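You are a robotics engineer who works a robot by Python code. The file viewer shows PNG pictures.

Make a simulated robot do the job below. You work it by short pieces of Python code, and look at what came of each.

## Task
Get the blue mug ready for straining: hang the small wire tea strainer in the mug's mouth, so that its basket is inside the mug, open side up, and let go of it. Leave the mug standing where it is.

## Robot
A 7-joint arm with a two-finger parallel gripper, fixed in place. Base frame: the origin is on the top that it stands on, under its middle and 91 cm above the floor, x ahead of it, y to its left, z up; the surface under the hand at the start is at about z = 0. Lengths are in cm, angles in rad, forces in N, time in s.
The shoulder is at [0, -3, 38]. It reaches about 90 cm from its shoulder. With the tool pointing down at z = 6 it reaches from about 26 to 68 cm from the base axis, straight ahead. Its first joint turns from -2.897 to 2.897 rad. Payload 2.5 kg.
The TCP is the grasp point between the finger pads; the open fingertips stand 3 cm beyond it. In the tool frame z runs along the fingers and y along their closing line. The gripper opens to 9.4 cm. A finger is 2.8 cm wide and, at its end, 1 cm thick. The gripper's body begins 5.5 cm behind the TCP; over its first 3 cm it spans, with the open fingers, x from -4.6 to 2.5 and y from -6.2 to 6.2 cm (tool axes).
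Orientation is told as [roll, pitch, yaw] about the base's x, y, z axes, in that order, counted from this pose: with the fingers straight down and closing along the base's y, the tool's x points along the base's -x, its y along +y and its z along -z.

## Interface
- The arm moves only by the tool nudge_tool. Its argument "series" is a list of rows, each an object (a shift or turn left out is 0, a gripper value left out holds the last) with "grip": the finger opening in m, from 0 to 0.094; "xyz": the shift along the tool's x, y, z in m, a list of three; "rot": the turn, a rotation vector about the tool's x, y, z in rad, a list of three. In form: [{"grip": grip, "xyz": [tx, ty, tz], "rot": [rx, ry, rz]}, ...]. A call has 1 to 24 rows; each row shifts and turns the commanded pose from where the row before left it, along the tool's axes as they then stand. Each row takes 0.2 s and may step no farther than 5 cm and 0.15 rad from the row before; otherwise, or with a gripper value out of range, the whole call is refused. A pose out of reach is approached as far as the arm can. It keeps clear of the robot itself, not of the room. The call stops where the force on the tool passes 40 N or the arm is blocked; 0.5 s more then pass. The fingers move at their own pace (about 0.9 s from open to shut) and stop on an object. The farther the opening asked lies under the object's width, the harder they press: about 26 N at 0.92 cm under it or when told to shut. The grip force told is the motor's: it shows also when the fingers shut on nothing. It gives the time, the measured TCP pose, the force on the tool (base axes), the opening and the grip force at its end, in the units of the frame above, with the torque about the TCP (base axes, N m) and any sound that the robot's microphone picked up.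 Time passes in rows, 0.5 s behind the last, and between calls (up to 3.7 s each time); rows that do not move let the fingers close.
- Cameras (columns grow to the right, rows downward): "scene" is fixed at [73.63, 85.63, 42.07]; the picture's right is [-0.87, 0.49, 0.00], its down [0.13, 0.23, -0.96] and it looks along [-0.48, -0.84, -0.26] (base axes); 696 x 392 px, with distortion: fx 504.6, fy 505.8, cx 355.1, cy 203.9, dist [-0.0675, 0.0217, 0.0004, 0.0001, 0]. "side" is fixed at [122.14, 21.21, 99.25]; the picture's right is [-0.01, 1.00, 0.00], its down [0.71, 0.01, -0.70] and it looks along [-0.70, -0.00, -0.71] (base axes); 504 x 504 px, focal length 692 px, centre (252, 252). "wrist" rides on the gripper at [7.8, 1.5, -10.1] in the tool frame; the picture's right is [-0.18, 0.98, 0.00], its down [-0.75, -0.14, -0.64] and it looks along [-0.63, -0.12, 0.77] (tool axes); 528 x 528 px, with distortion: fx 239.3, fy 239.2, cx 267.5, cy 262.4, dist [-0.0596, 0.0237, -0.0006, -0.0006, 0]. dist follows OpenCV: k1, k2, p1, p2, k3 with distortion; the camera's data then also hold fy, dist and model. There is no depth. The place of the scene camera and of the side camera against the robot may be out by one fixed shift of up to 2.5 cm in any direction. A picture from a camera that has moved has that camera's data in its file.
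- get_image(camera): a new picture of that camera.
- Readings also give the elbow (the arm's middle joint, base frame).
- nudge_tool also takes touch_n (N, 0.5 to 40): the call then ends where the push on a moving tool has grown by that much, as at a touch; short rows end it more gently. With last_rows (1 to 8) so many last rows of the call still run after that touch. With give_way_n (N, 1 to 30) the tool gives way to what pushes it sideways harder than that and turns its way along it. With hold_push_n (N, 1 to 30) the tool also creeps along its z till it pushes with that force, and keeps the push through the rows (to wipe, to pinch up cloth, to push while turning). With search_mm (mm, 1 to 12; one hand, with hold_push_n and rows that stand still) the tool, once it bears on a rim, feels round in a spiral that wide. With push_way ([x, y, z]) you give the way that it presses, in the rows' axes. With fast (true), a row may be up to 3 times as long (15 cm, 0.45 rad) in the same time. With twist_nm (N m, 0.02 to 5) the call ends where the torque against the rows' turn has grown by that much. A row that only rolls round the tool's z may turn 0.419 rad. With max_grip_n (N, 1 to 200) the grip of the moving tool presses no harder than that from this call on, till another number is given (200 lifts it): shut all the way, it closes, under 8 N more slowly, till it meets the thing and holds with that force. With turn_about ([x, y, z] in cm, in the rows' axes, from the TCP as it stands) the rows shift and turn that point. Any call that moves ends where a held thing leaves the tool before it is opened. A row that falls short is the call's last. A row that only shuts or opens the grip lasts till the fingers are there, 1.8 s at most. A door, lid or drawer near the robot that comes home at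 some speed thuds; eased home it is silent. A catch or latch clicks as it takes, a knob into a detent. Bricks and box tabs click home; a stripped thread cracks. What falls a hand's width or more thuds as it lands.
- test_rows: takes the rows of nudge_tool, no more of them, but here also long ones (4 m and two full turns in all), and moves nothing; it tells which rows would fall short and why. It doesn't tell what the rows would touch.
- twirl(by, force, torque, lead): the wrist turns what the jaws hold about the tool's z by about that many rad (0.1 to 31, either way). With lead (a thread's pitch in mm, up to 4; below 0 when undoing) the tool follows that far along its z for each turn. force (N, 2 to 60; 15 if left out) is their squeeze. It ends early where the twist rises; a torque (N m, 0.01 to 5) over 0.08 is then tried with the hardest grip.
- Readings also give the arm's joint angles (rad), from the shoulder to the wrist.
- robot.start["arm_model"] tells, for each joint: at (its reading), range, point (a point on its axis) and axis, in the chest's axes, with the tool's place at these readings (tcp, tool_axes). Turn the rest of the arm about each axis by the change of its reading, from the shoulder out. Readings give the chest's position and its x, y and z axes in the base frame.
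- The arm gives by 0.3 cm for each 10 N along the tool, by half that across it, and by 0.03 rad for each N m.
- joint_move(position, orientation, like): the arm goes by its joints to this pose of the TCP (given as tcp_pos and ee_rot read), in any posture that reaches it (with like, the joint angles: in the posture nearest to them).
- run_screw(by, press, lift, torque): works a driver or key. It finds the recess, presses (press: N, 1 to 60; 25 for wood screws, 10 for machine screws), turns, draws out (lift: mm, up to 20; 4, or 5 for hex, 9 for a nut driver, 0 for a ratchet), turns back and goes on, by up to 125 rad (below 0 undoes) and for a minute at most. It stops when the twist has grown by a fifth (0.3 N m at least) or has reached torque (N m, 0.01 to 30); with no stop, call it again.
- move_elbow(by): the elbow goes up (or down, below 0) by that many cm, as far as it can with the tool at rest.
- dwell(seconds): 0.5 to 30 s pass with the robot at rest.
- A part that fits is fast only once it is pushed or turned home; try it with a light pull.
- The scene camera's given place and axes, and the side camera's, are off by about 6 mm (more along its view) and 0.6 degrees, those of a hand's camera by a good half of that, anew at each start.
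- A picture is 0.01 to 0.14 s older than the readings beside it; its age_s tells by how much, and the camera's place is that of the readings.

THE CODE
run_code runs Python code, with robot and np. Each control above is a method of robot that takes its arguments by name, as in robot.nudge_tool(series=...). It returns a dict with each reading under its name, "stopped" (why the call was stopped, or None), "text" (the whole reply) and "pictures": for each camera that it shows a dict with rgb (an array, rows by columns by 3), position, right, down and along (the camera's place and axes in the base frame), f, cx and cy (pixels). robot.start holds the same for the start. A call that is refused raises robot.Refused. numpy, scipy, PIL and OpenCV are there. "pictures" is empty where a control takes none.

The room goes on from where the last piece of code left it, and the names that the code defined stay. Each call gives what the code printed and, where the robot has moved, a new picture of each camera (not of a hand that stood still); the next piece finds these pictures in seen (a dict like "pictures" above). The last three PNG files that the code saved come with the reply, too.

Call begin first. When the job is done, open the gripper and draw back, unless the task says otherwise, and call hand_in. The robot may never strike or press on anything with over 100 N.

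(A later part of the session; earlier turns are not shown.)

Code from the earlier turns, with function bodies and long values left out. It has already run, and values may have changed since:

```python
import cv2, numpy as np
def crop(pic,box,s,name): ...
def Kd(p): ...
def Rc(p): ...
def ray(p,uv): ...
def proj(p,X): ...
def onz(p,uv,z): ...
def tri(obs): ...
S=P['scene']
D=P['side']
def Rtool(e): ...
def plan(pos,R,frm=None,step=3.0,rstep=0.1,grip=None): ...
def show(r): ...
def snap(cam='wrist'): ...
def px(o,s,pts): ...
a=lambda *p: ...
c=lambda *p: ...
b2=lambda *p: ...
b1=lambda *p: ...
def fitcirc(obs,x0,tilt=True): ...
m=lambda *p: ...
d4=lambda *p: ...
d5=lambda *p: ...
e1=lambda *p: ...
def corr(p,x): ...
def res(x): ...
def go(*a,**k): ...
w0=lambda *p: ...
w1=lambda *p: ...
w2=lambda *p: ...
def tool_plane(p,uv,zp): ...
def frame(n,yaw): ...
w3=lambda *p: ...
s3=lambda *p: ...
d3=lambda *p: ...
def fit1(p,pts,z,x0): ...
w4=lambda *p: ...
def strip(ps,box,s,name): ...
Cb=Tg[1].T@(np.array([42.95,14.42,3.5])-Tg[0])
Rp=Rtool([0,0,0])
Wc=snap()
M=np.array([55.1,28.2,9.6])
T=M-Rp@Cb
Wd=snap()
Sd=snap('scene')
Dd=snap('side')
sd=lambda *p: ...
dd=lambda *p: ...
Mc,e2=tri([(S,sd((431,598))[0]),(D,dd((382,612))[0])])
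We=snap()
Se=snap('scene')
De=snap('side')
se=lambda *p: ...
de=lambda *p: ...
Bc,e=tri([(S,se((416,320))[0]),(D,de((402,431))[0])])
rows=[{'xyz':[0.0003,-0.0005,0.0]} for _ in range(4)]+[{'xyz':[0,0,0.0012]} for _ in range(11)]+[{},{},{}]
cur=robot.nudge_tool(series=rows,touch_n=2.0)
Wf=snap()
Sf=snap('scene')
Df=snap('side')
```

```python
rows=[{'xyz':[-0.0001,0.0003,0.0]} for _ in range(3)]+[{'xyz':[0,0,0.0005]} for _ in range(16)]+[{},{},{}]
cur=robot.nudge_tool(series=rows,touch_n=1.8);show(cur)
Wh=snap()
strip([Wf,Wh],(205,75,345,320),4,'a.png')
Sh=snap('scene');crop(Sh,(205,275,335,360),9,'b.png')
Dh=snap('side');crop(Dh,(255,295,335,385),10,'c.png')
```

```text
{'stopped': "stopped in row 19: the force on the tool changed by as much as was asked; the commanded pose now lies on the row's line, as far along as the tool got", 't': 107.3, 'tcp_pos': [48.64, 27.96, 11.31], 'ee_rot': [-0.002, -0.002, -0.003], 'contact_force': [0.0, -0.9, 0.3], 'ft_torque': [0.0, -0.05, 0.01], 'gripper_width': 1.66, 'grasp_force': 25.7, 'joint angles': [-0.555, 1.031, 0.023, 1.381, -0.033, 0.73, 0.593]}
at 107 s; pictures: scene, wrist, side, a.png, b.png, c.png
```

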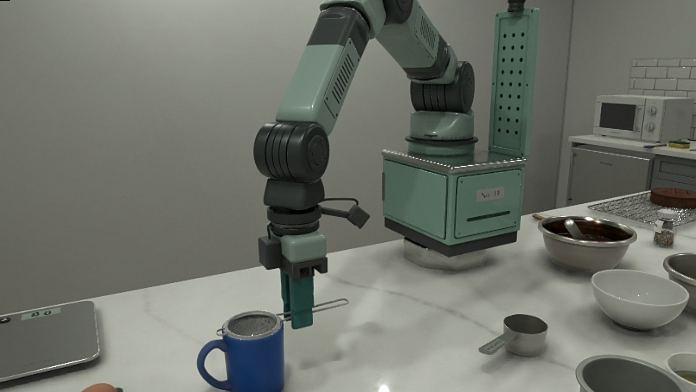

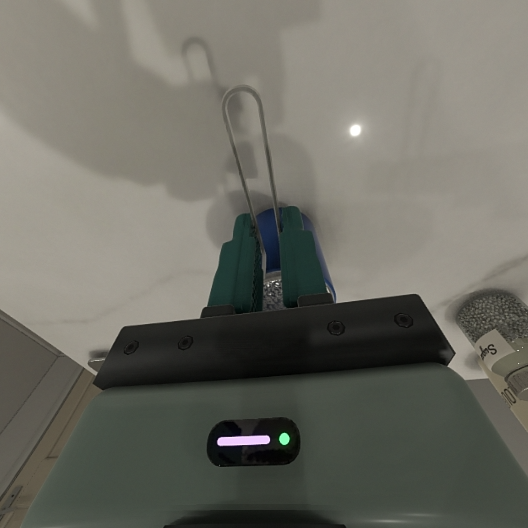

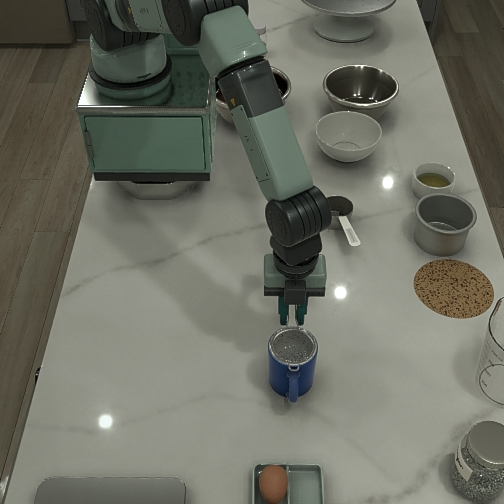

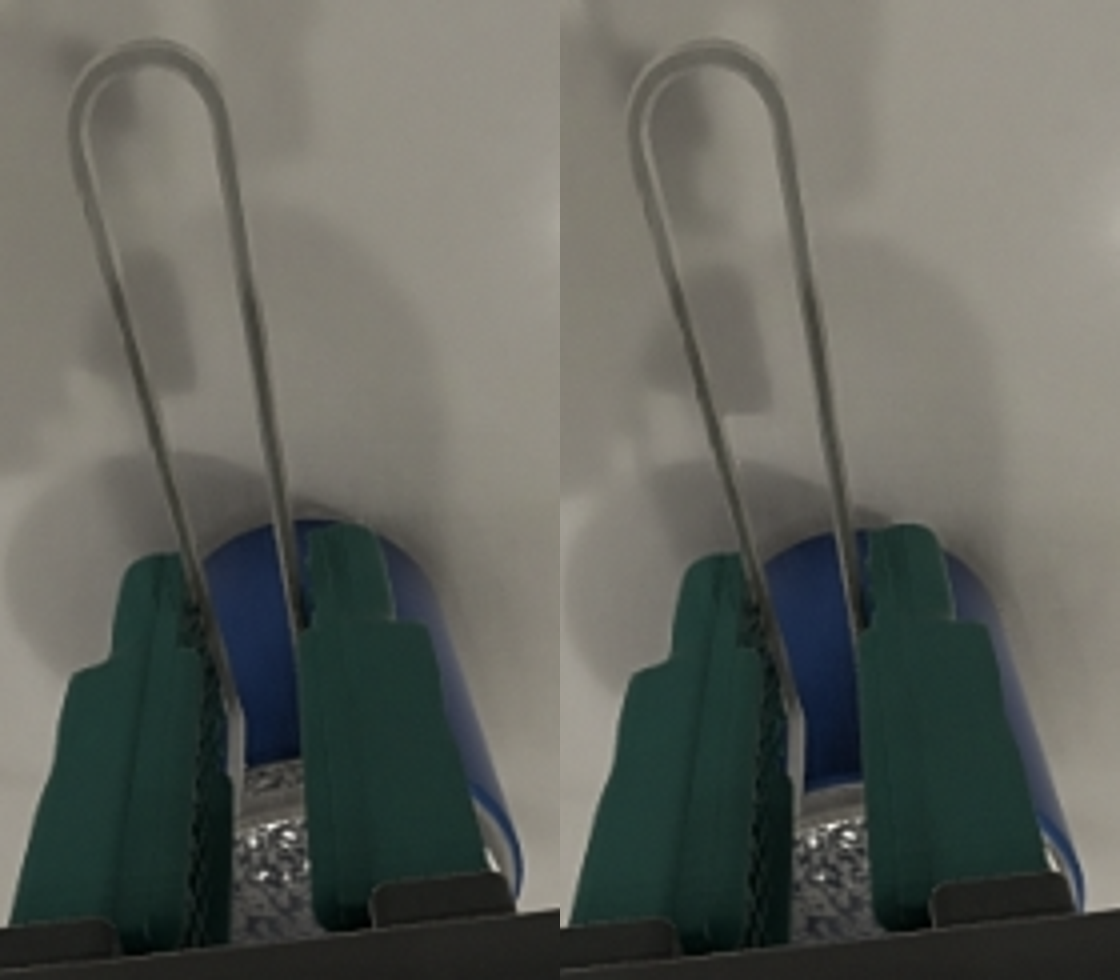

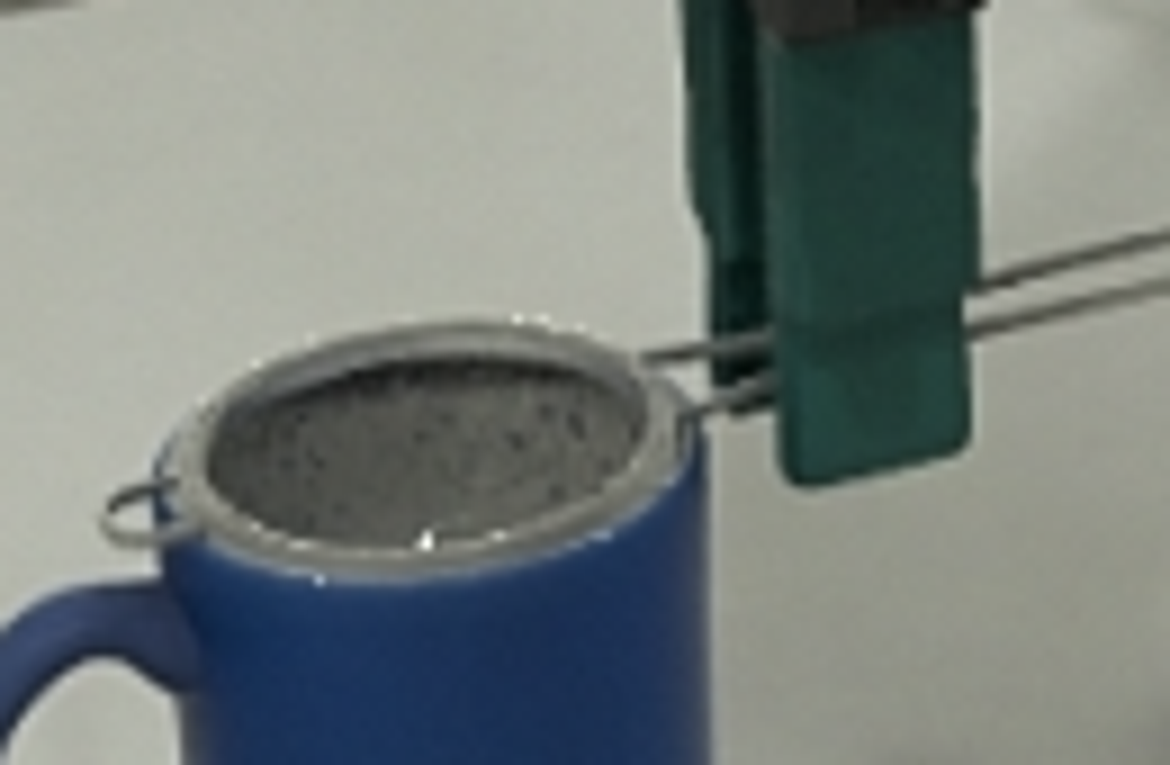

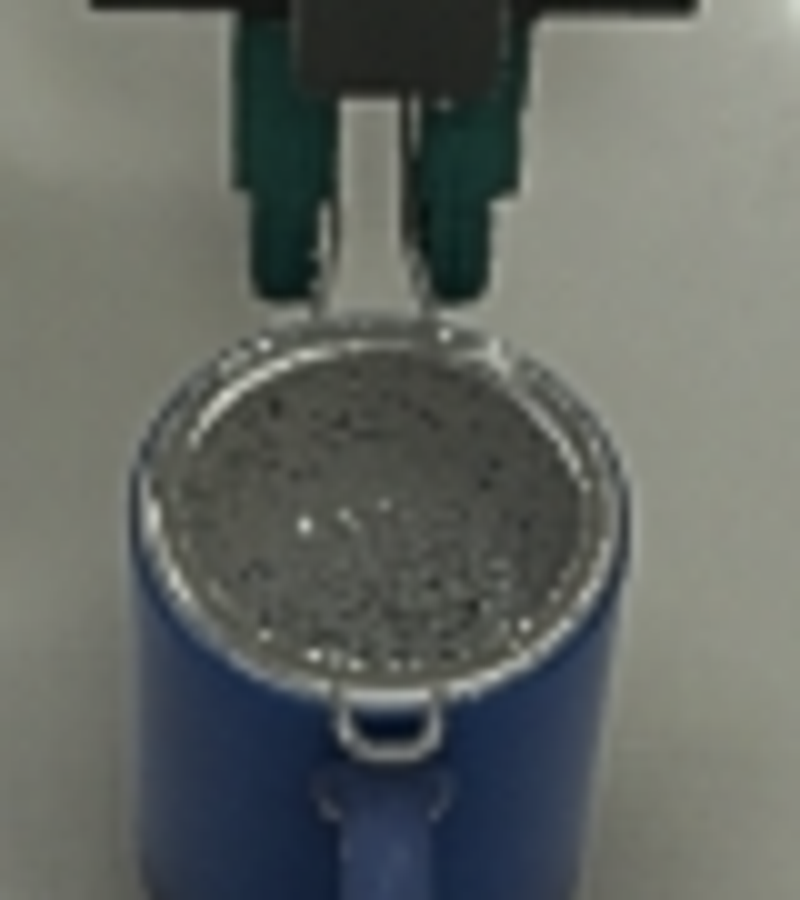

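```python
cur=robot.nudge_tool(series=[{'grip':0.024},{},{},{}]);show(cur)
cur=robot.dwell(seconds=2);show(cur)
Wi=snap()
strip([Wh,Wi],(205,75,345,320),4,'a.png')
Si=snap('scene');crop(Si,(195,275,355,370),7,'b.png')
Di=snap('side');crop(Di,(255,295,335,385),10,'c.png')
```

```text
{'stopped': None, 't': 108.7, 'tcp_pos': [48.64, 27.96, 11.3], 'ee_rot': [-0.001, 0.0, 0.006], 'contact_force': [1.1, -0.3, 0.3], 'ft_torque': [0.0, 0.02, 0.01], 'gripper_width': 2.41, 'grasp_force': 0.1, 'joint angles': [-0.553, 1.031, 0.026, 1.382, -0.037, 0.728, 0.586]}
{'stopped': None, 't': 110.7, 'tcp_pos': [48.64, 27.96, 11.3], 'ee_rot': [-0.001, 0.0, 0.006], 'contact_force': [0.3, 0.1, -0.1], 'ft_torque': [-0.02, 0.0, 0.0], 'gripper_width': 2.41, 'grasp_force': 0.0, 'joint angles': [-0.553, 1.031, 0.024, 1.382, -0.037, 0.728, 0.586]}
at 111 s; pictures: scene, wrist, side, a.png, b.png, c.png
```

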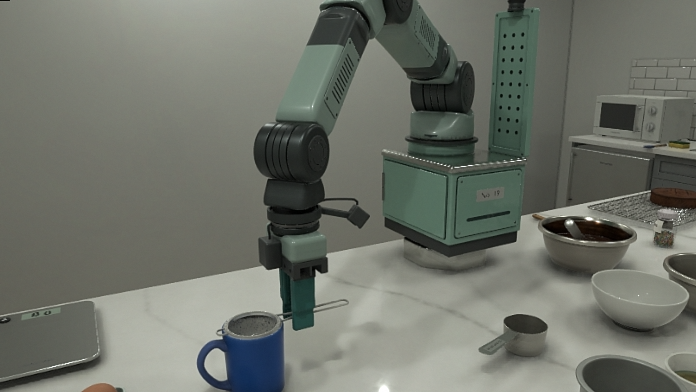

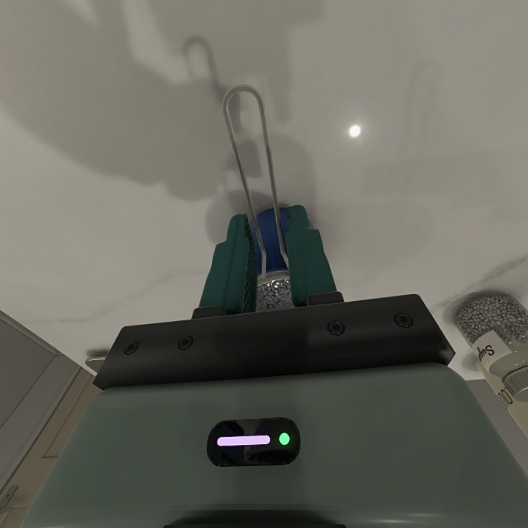

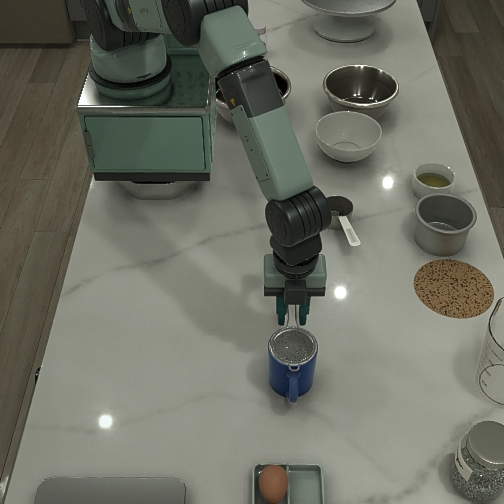

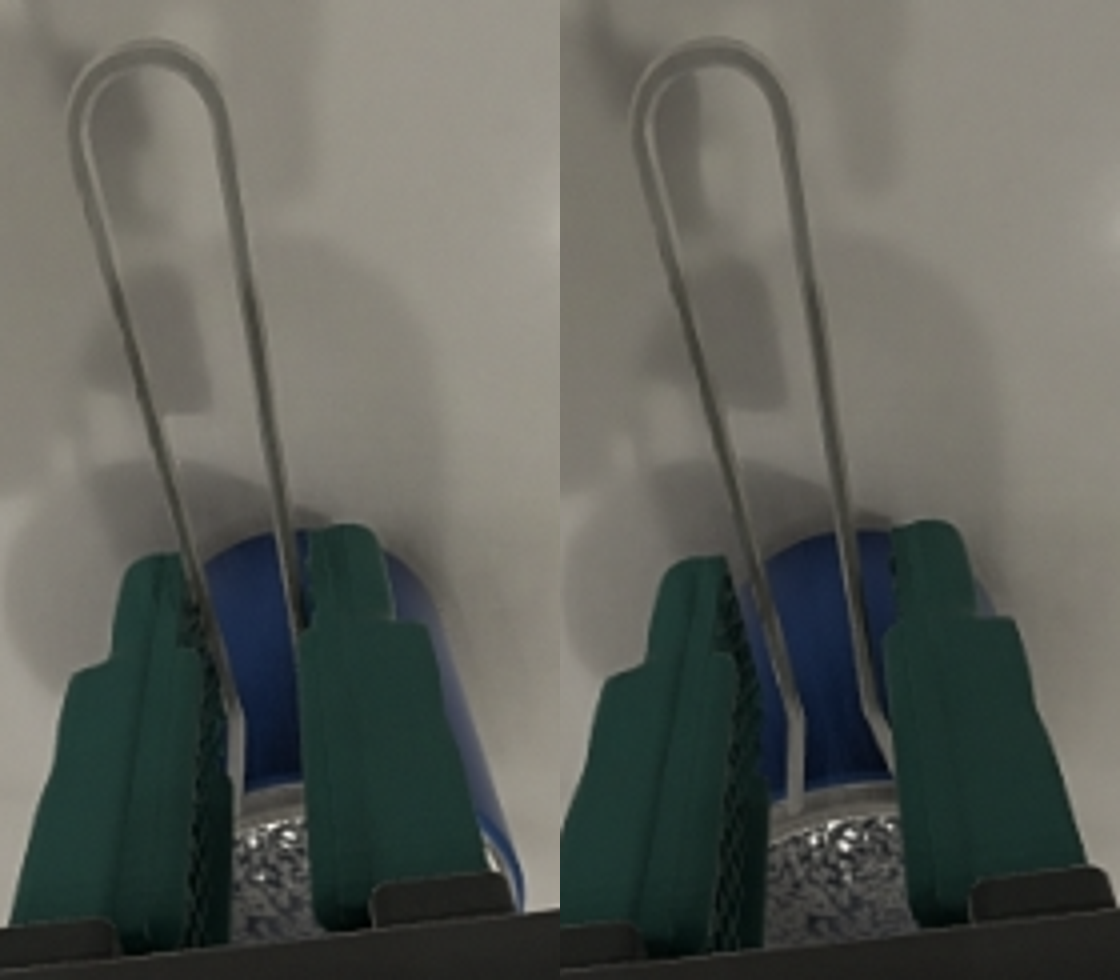

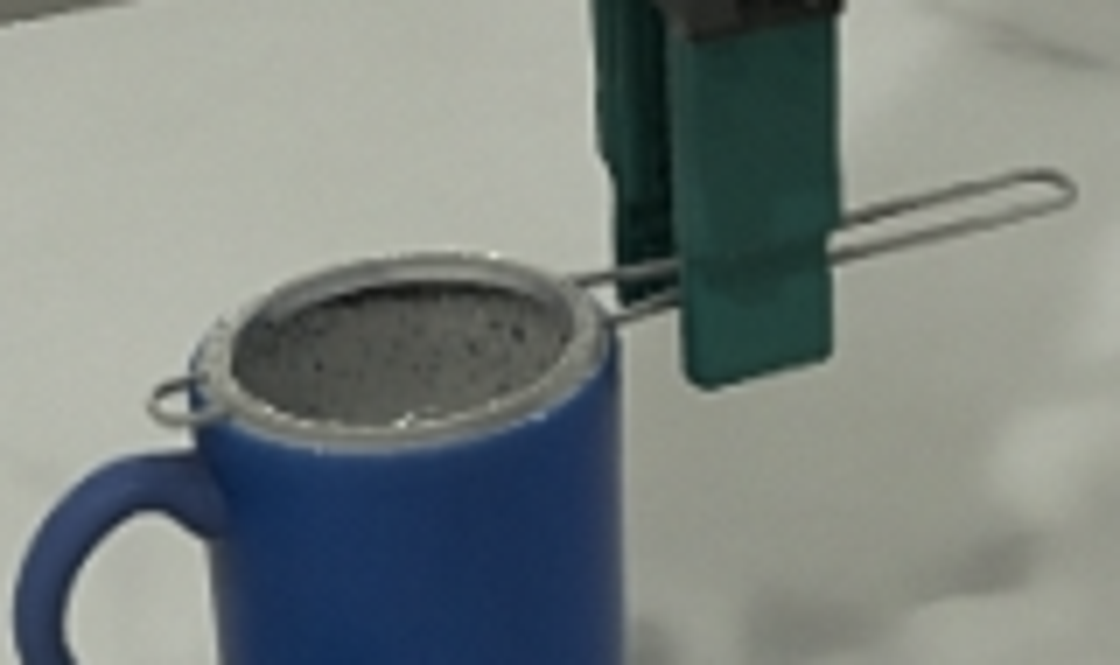

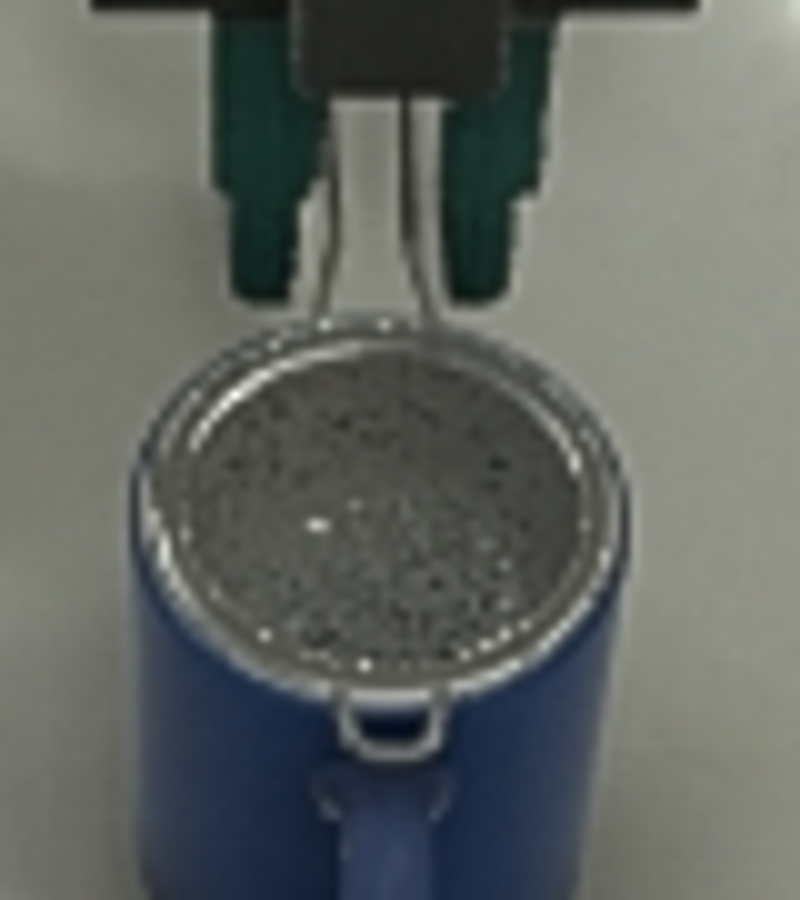

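```python
cur=robot.nudge_tool(series=[{'grip':0.094},{},{}]);show(cur)
go([48.5,28,17],Rp,step=0.6)
go([50,28,25],Rp,step=1.5)
Wj=snap();crop(Wj,(190,60,390,290),5,'a.png')
go([30,43,32],Rp,step=2)
cur=robot.dwell(seconds=5);show(cur)
Sj=snap('scene');Dj=snap('side')
strip([S,Sj],(190,285,360,392),4,'b.png')
strip([D,Dj],(0,0,504,504),1,'c.png')
```

```text
{'stopped': None, 't': 112.1, 'tcp_pos': [48.64, 27.96, 11.3], 'ee_rot': [-0.001, 0.0, 0.006], 'contact_force': [0.0, -0.1, 0.2], 'ft_torque': [-0.01, -0.01, -0.02], 'gripper_width': 9.38, 'grasp_force': 0.0, 'joint angles': [-0.553, 1.031, 0.026, 1.382, -0.037, 0.728, 0.586]}
{'stopped': None, 't': 114.6, 'tcp_pos': [48.59, 28.03, 17.15], 'ee_rot': [-0.001, -0.002, -0.003], 'contact_force': [-0.4, 0.2, 0.6], 'ft_torque': [0.04, 0.0, 0.0], 'gripper_width': 9.38, 'grasp_force': 0.0, 'joint angles': [-0.555, 0.923, 0.024, 1.405, -0.03, 0.815, 0.592]}
{'stopped': None, 't': 116.3, 'tcp_pos': [49.92, 28.1, 24.83], 'ee_rot': [0.003, 0.007, -0.003], 'contact_force': [-0.2, -0.6, 0.3], 'ft_torque': [-0.02, -0.02, 0.01], 'gripper_width': 9.38, 'grasp_force': 0.0, 'joint angles': [-0.536, 0.834, 0.031, 1.309, -0.021, 1.002, 0.571]}
{'stopped': None, 't': 119.2, 'tcp_pos': [30.03, 42.58, 32.14], 'ee_rot': [-0.002, -0.002, 0.002], 'contact_force': [-0.1, 0.2, -0.2], 'ft_torque': [0.0, -0.01, 0.05], 'gripper_width': 9.38, 'grasp_force': 0.1, 'joint angles': [-0.958, 0.63, 0.049, 1.457, -0.035, 1.054, 1.014]}
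{'stopped': None, 't': 124.2, 'tcp_pos': [30.07, 42.54, 32.13], 'ee_rot': [-0.001, 0.0, 0.002], 'contact_force': [-1.3, -1.1, -0.4], 'ft_torque': [0.02, -0.03, 0.01], 'gripper_width': 9.38, 'grasp_force': 0.1, 'joint angles': [-0.956, 0.63, 0.049, 1.457, -0.035, 1.054, 1.012]}
at 124 s; pictures: scene, wrist, side, a.png, b.png, c.png
```

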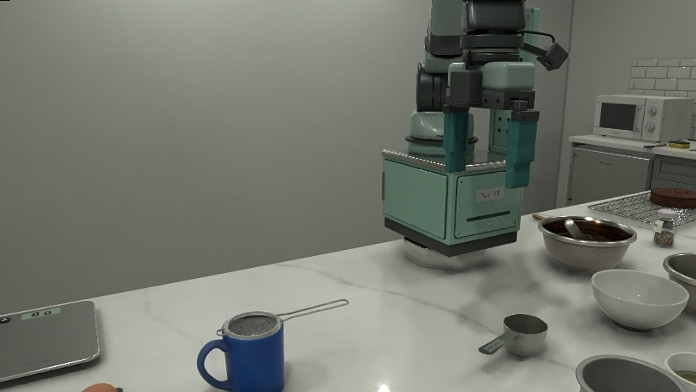

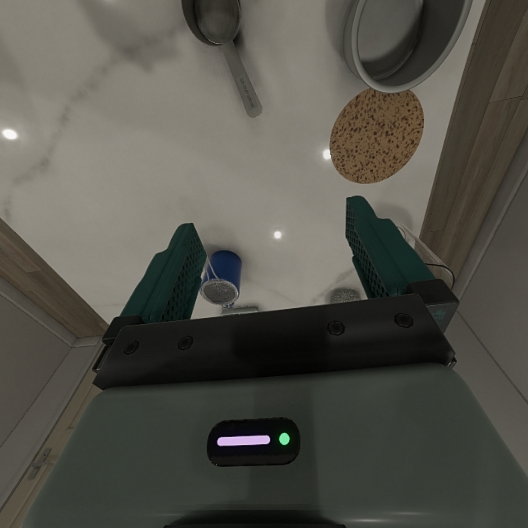

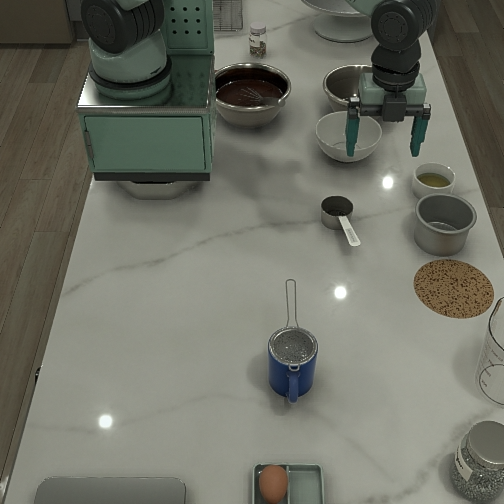

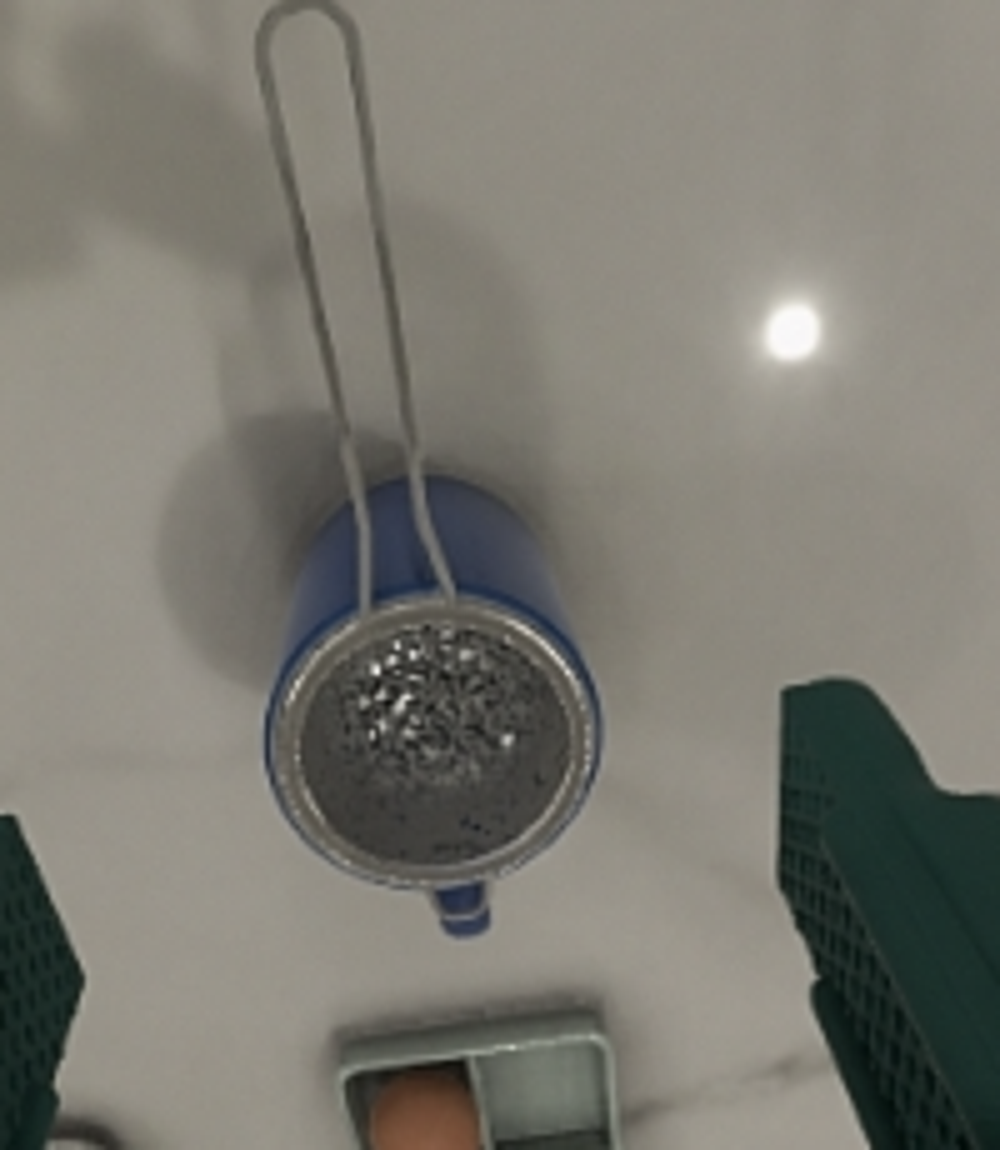

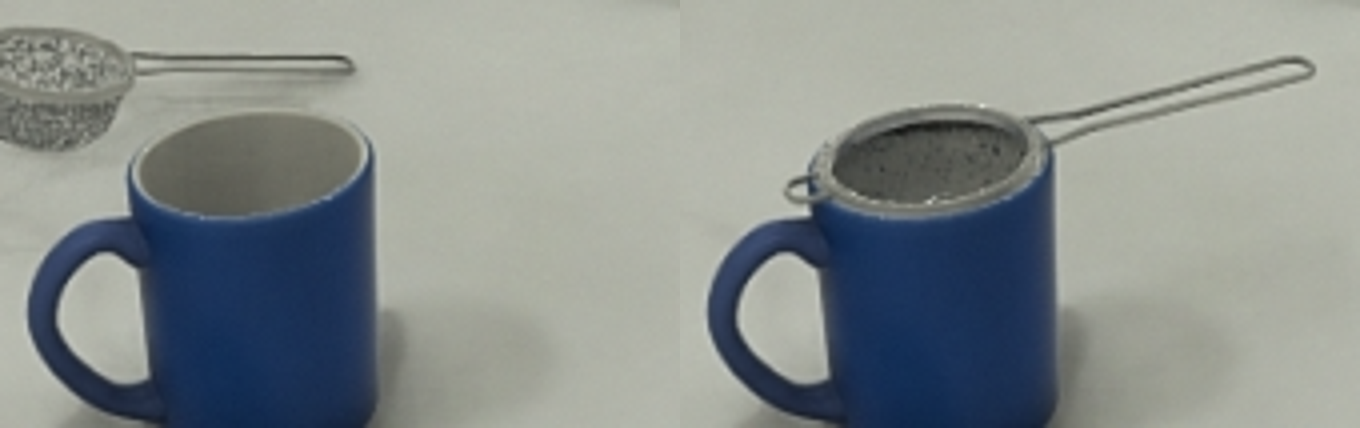

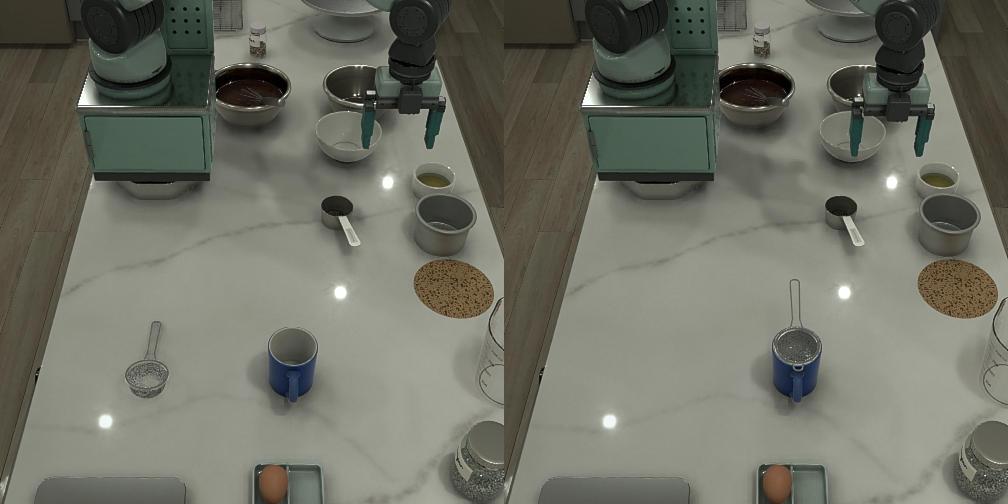

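Request:
hand_in()

```text
Handed in.
```

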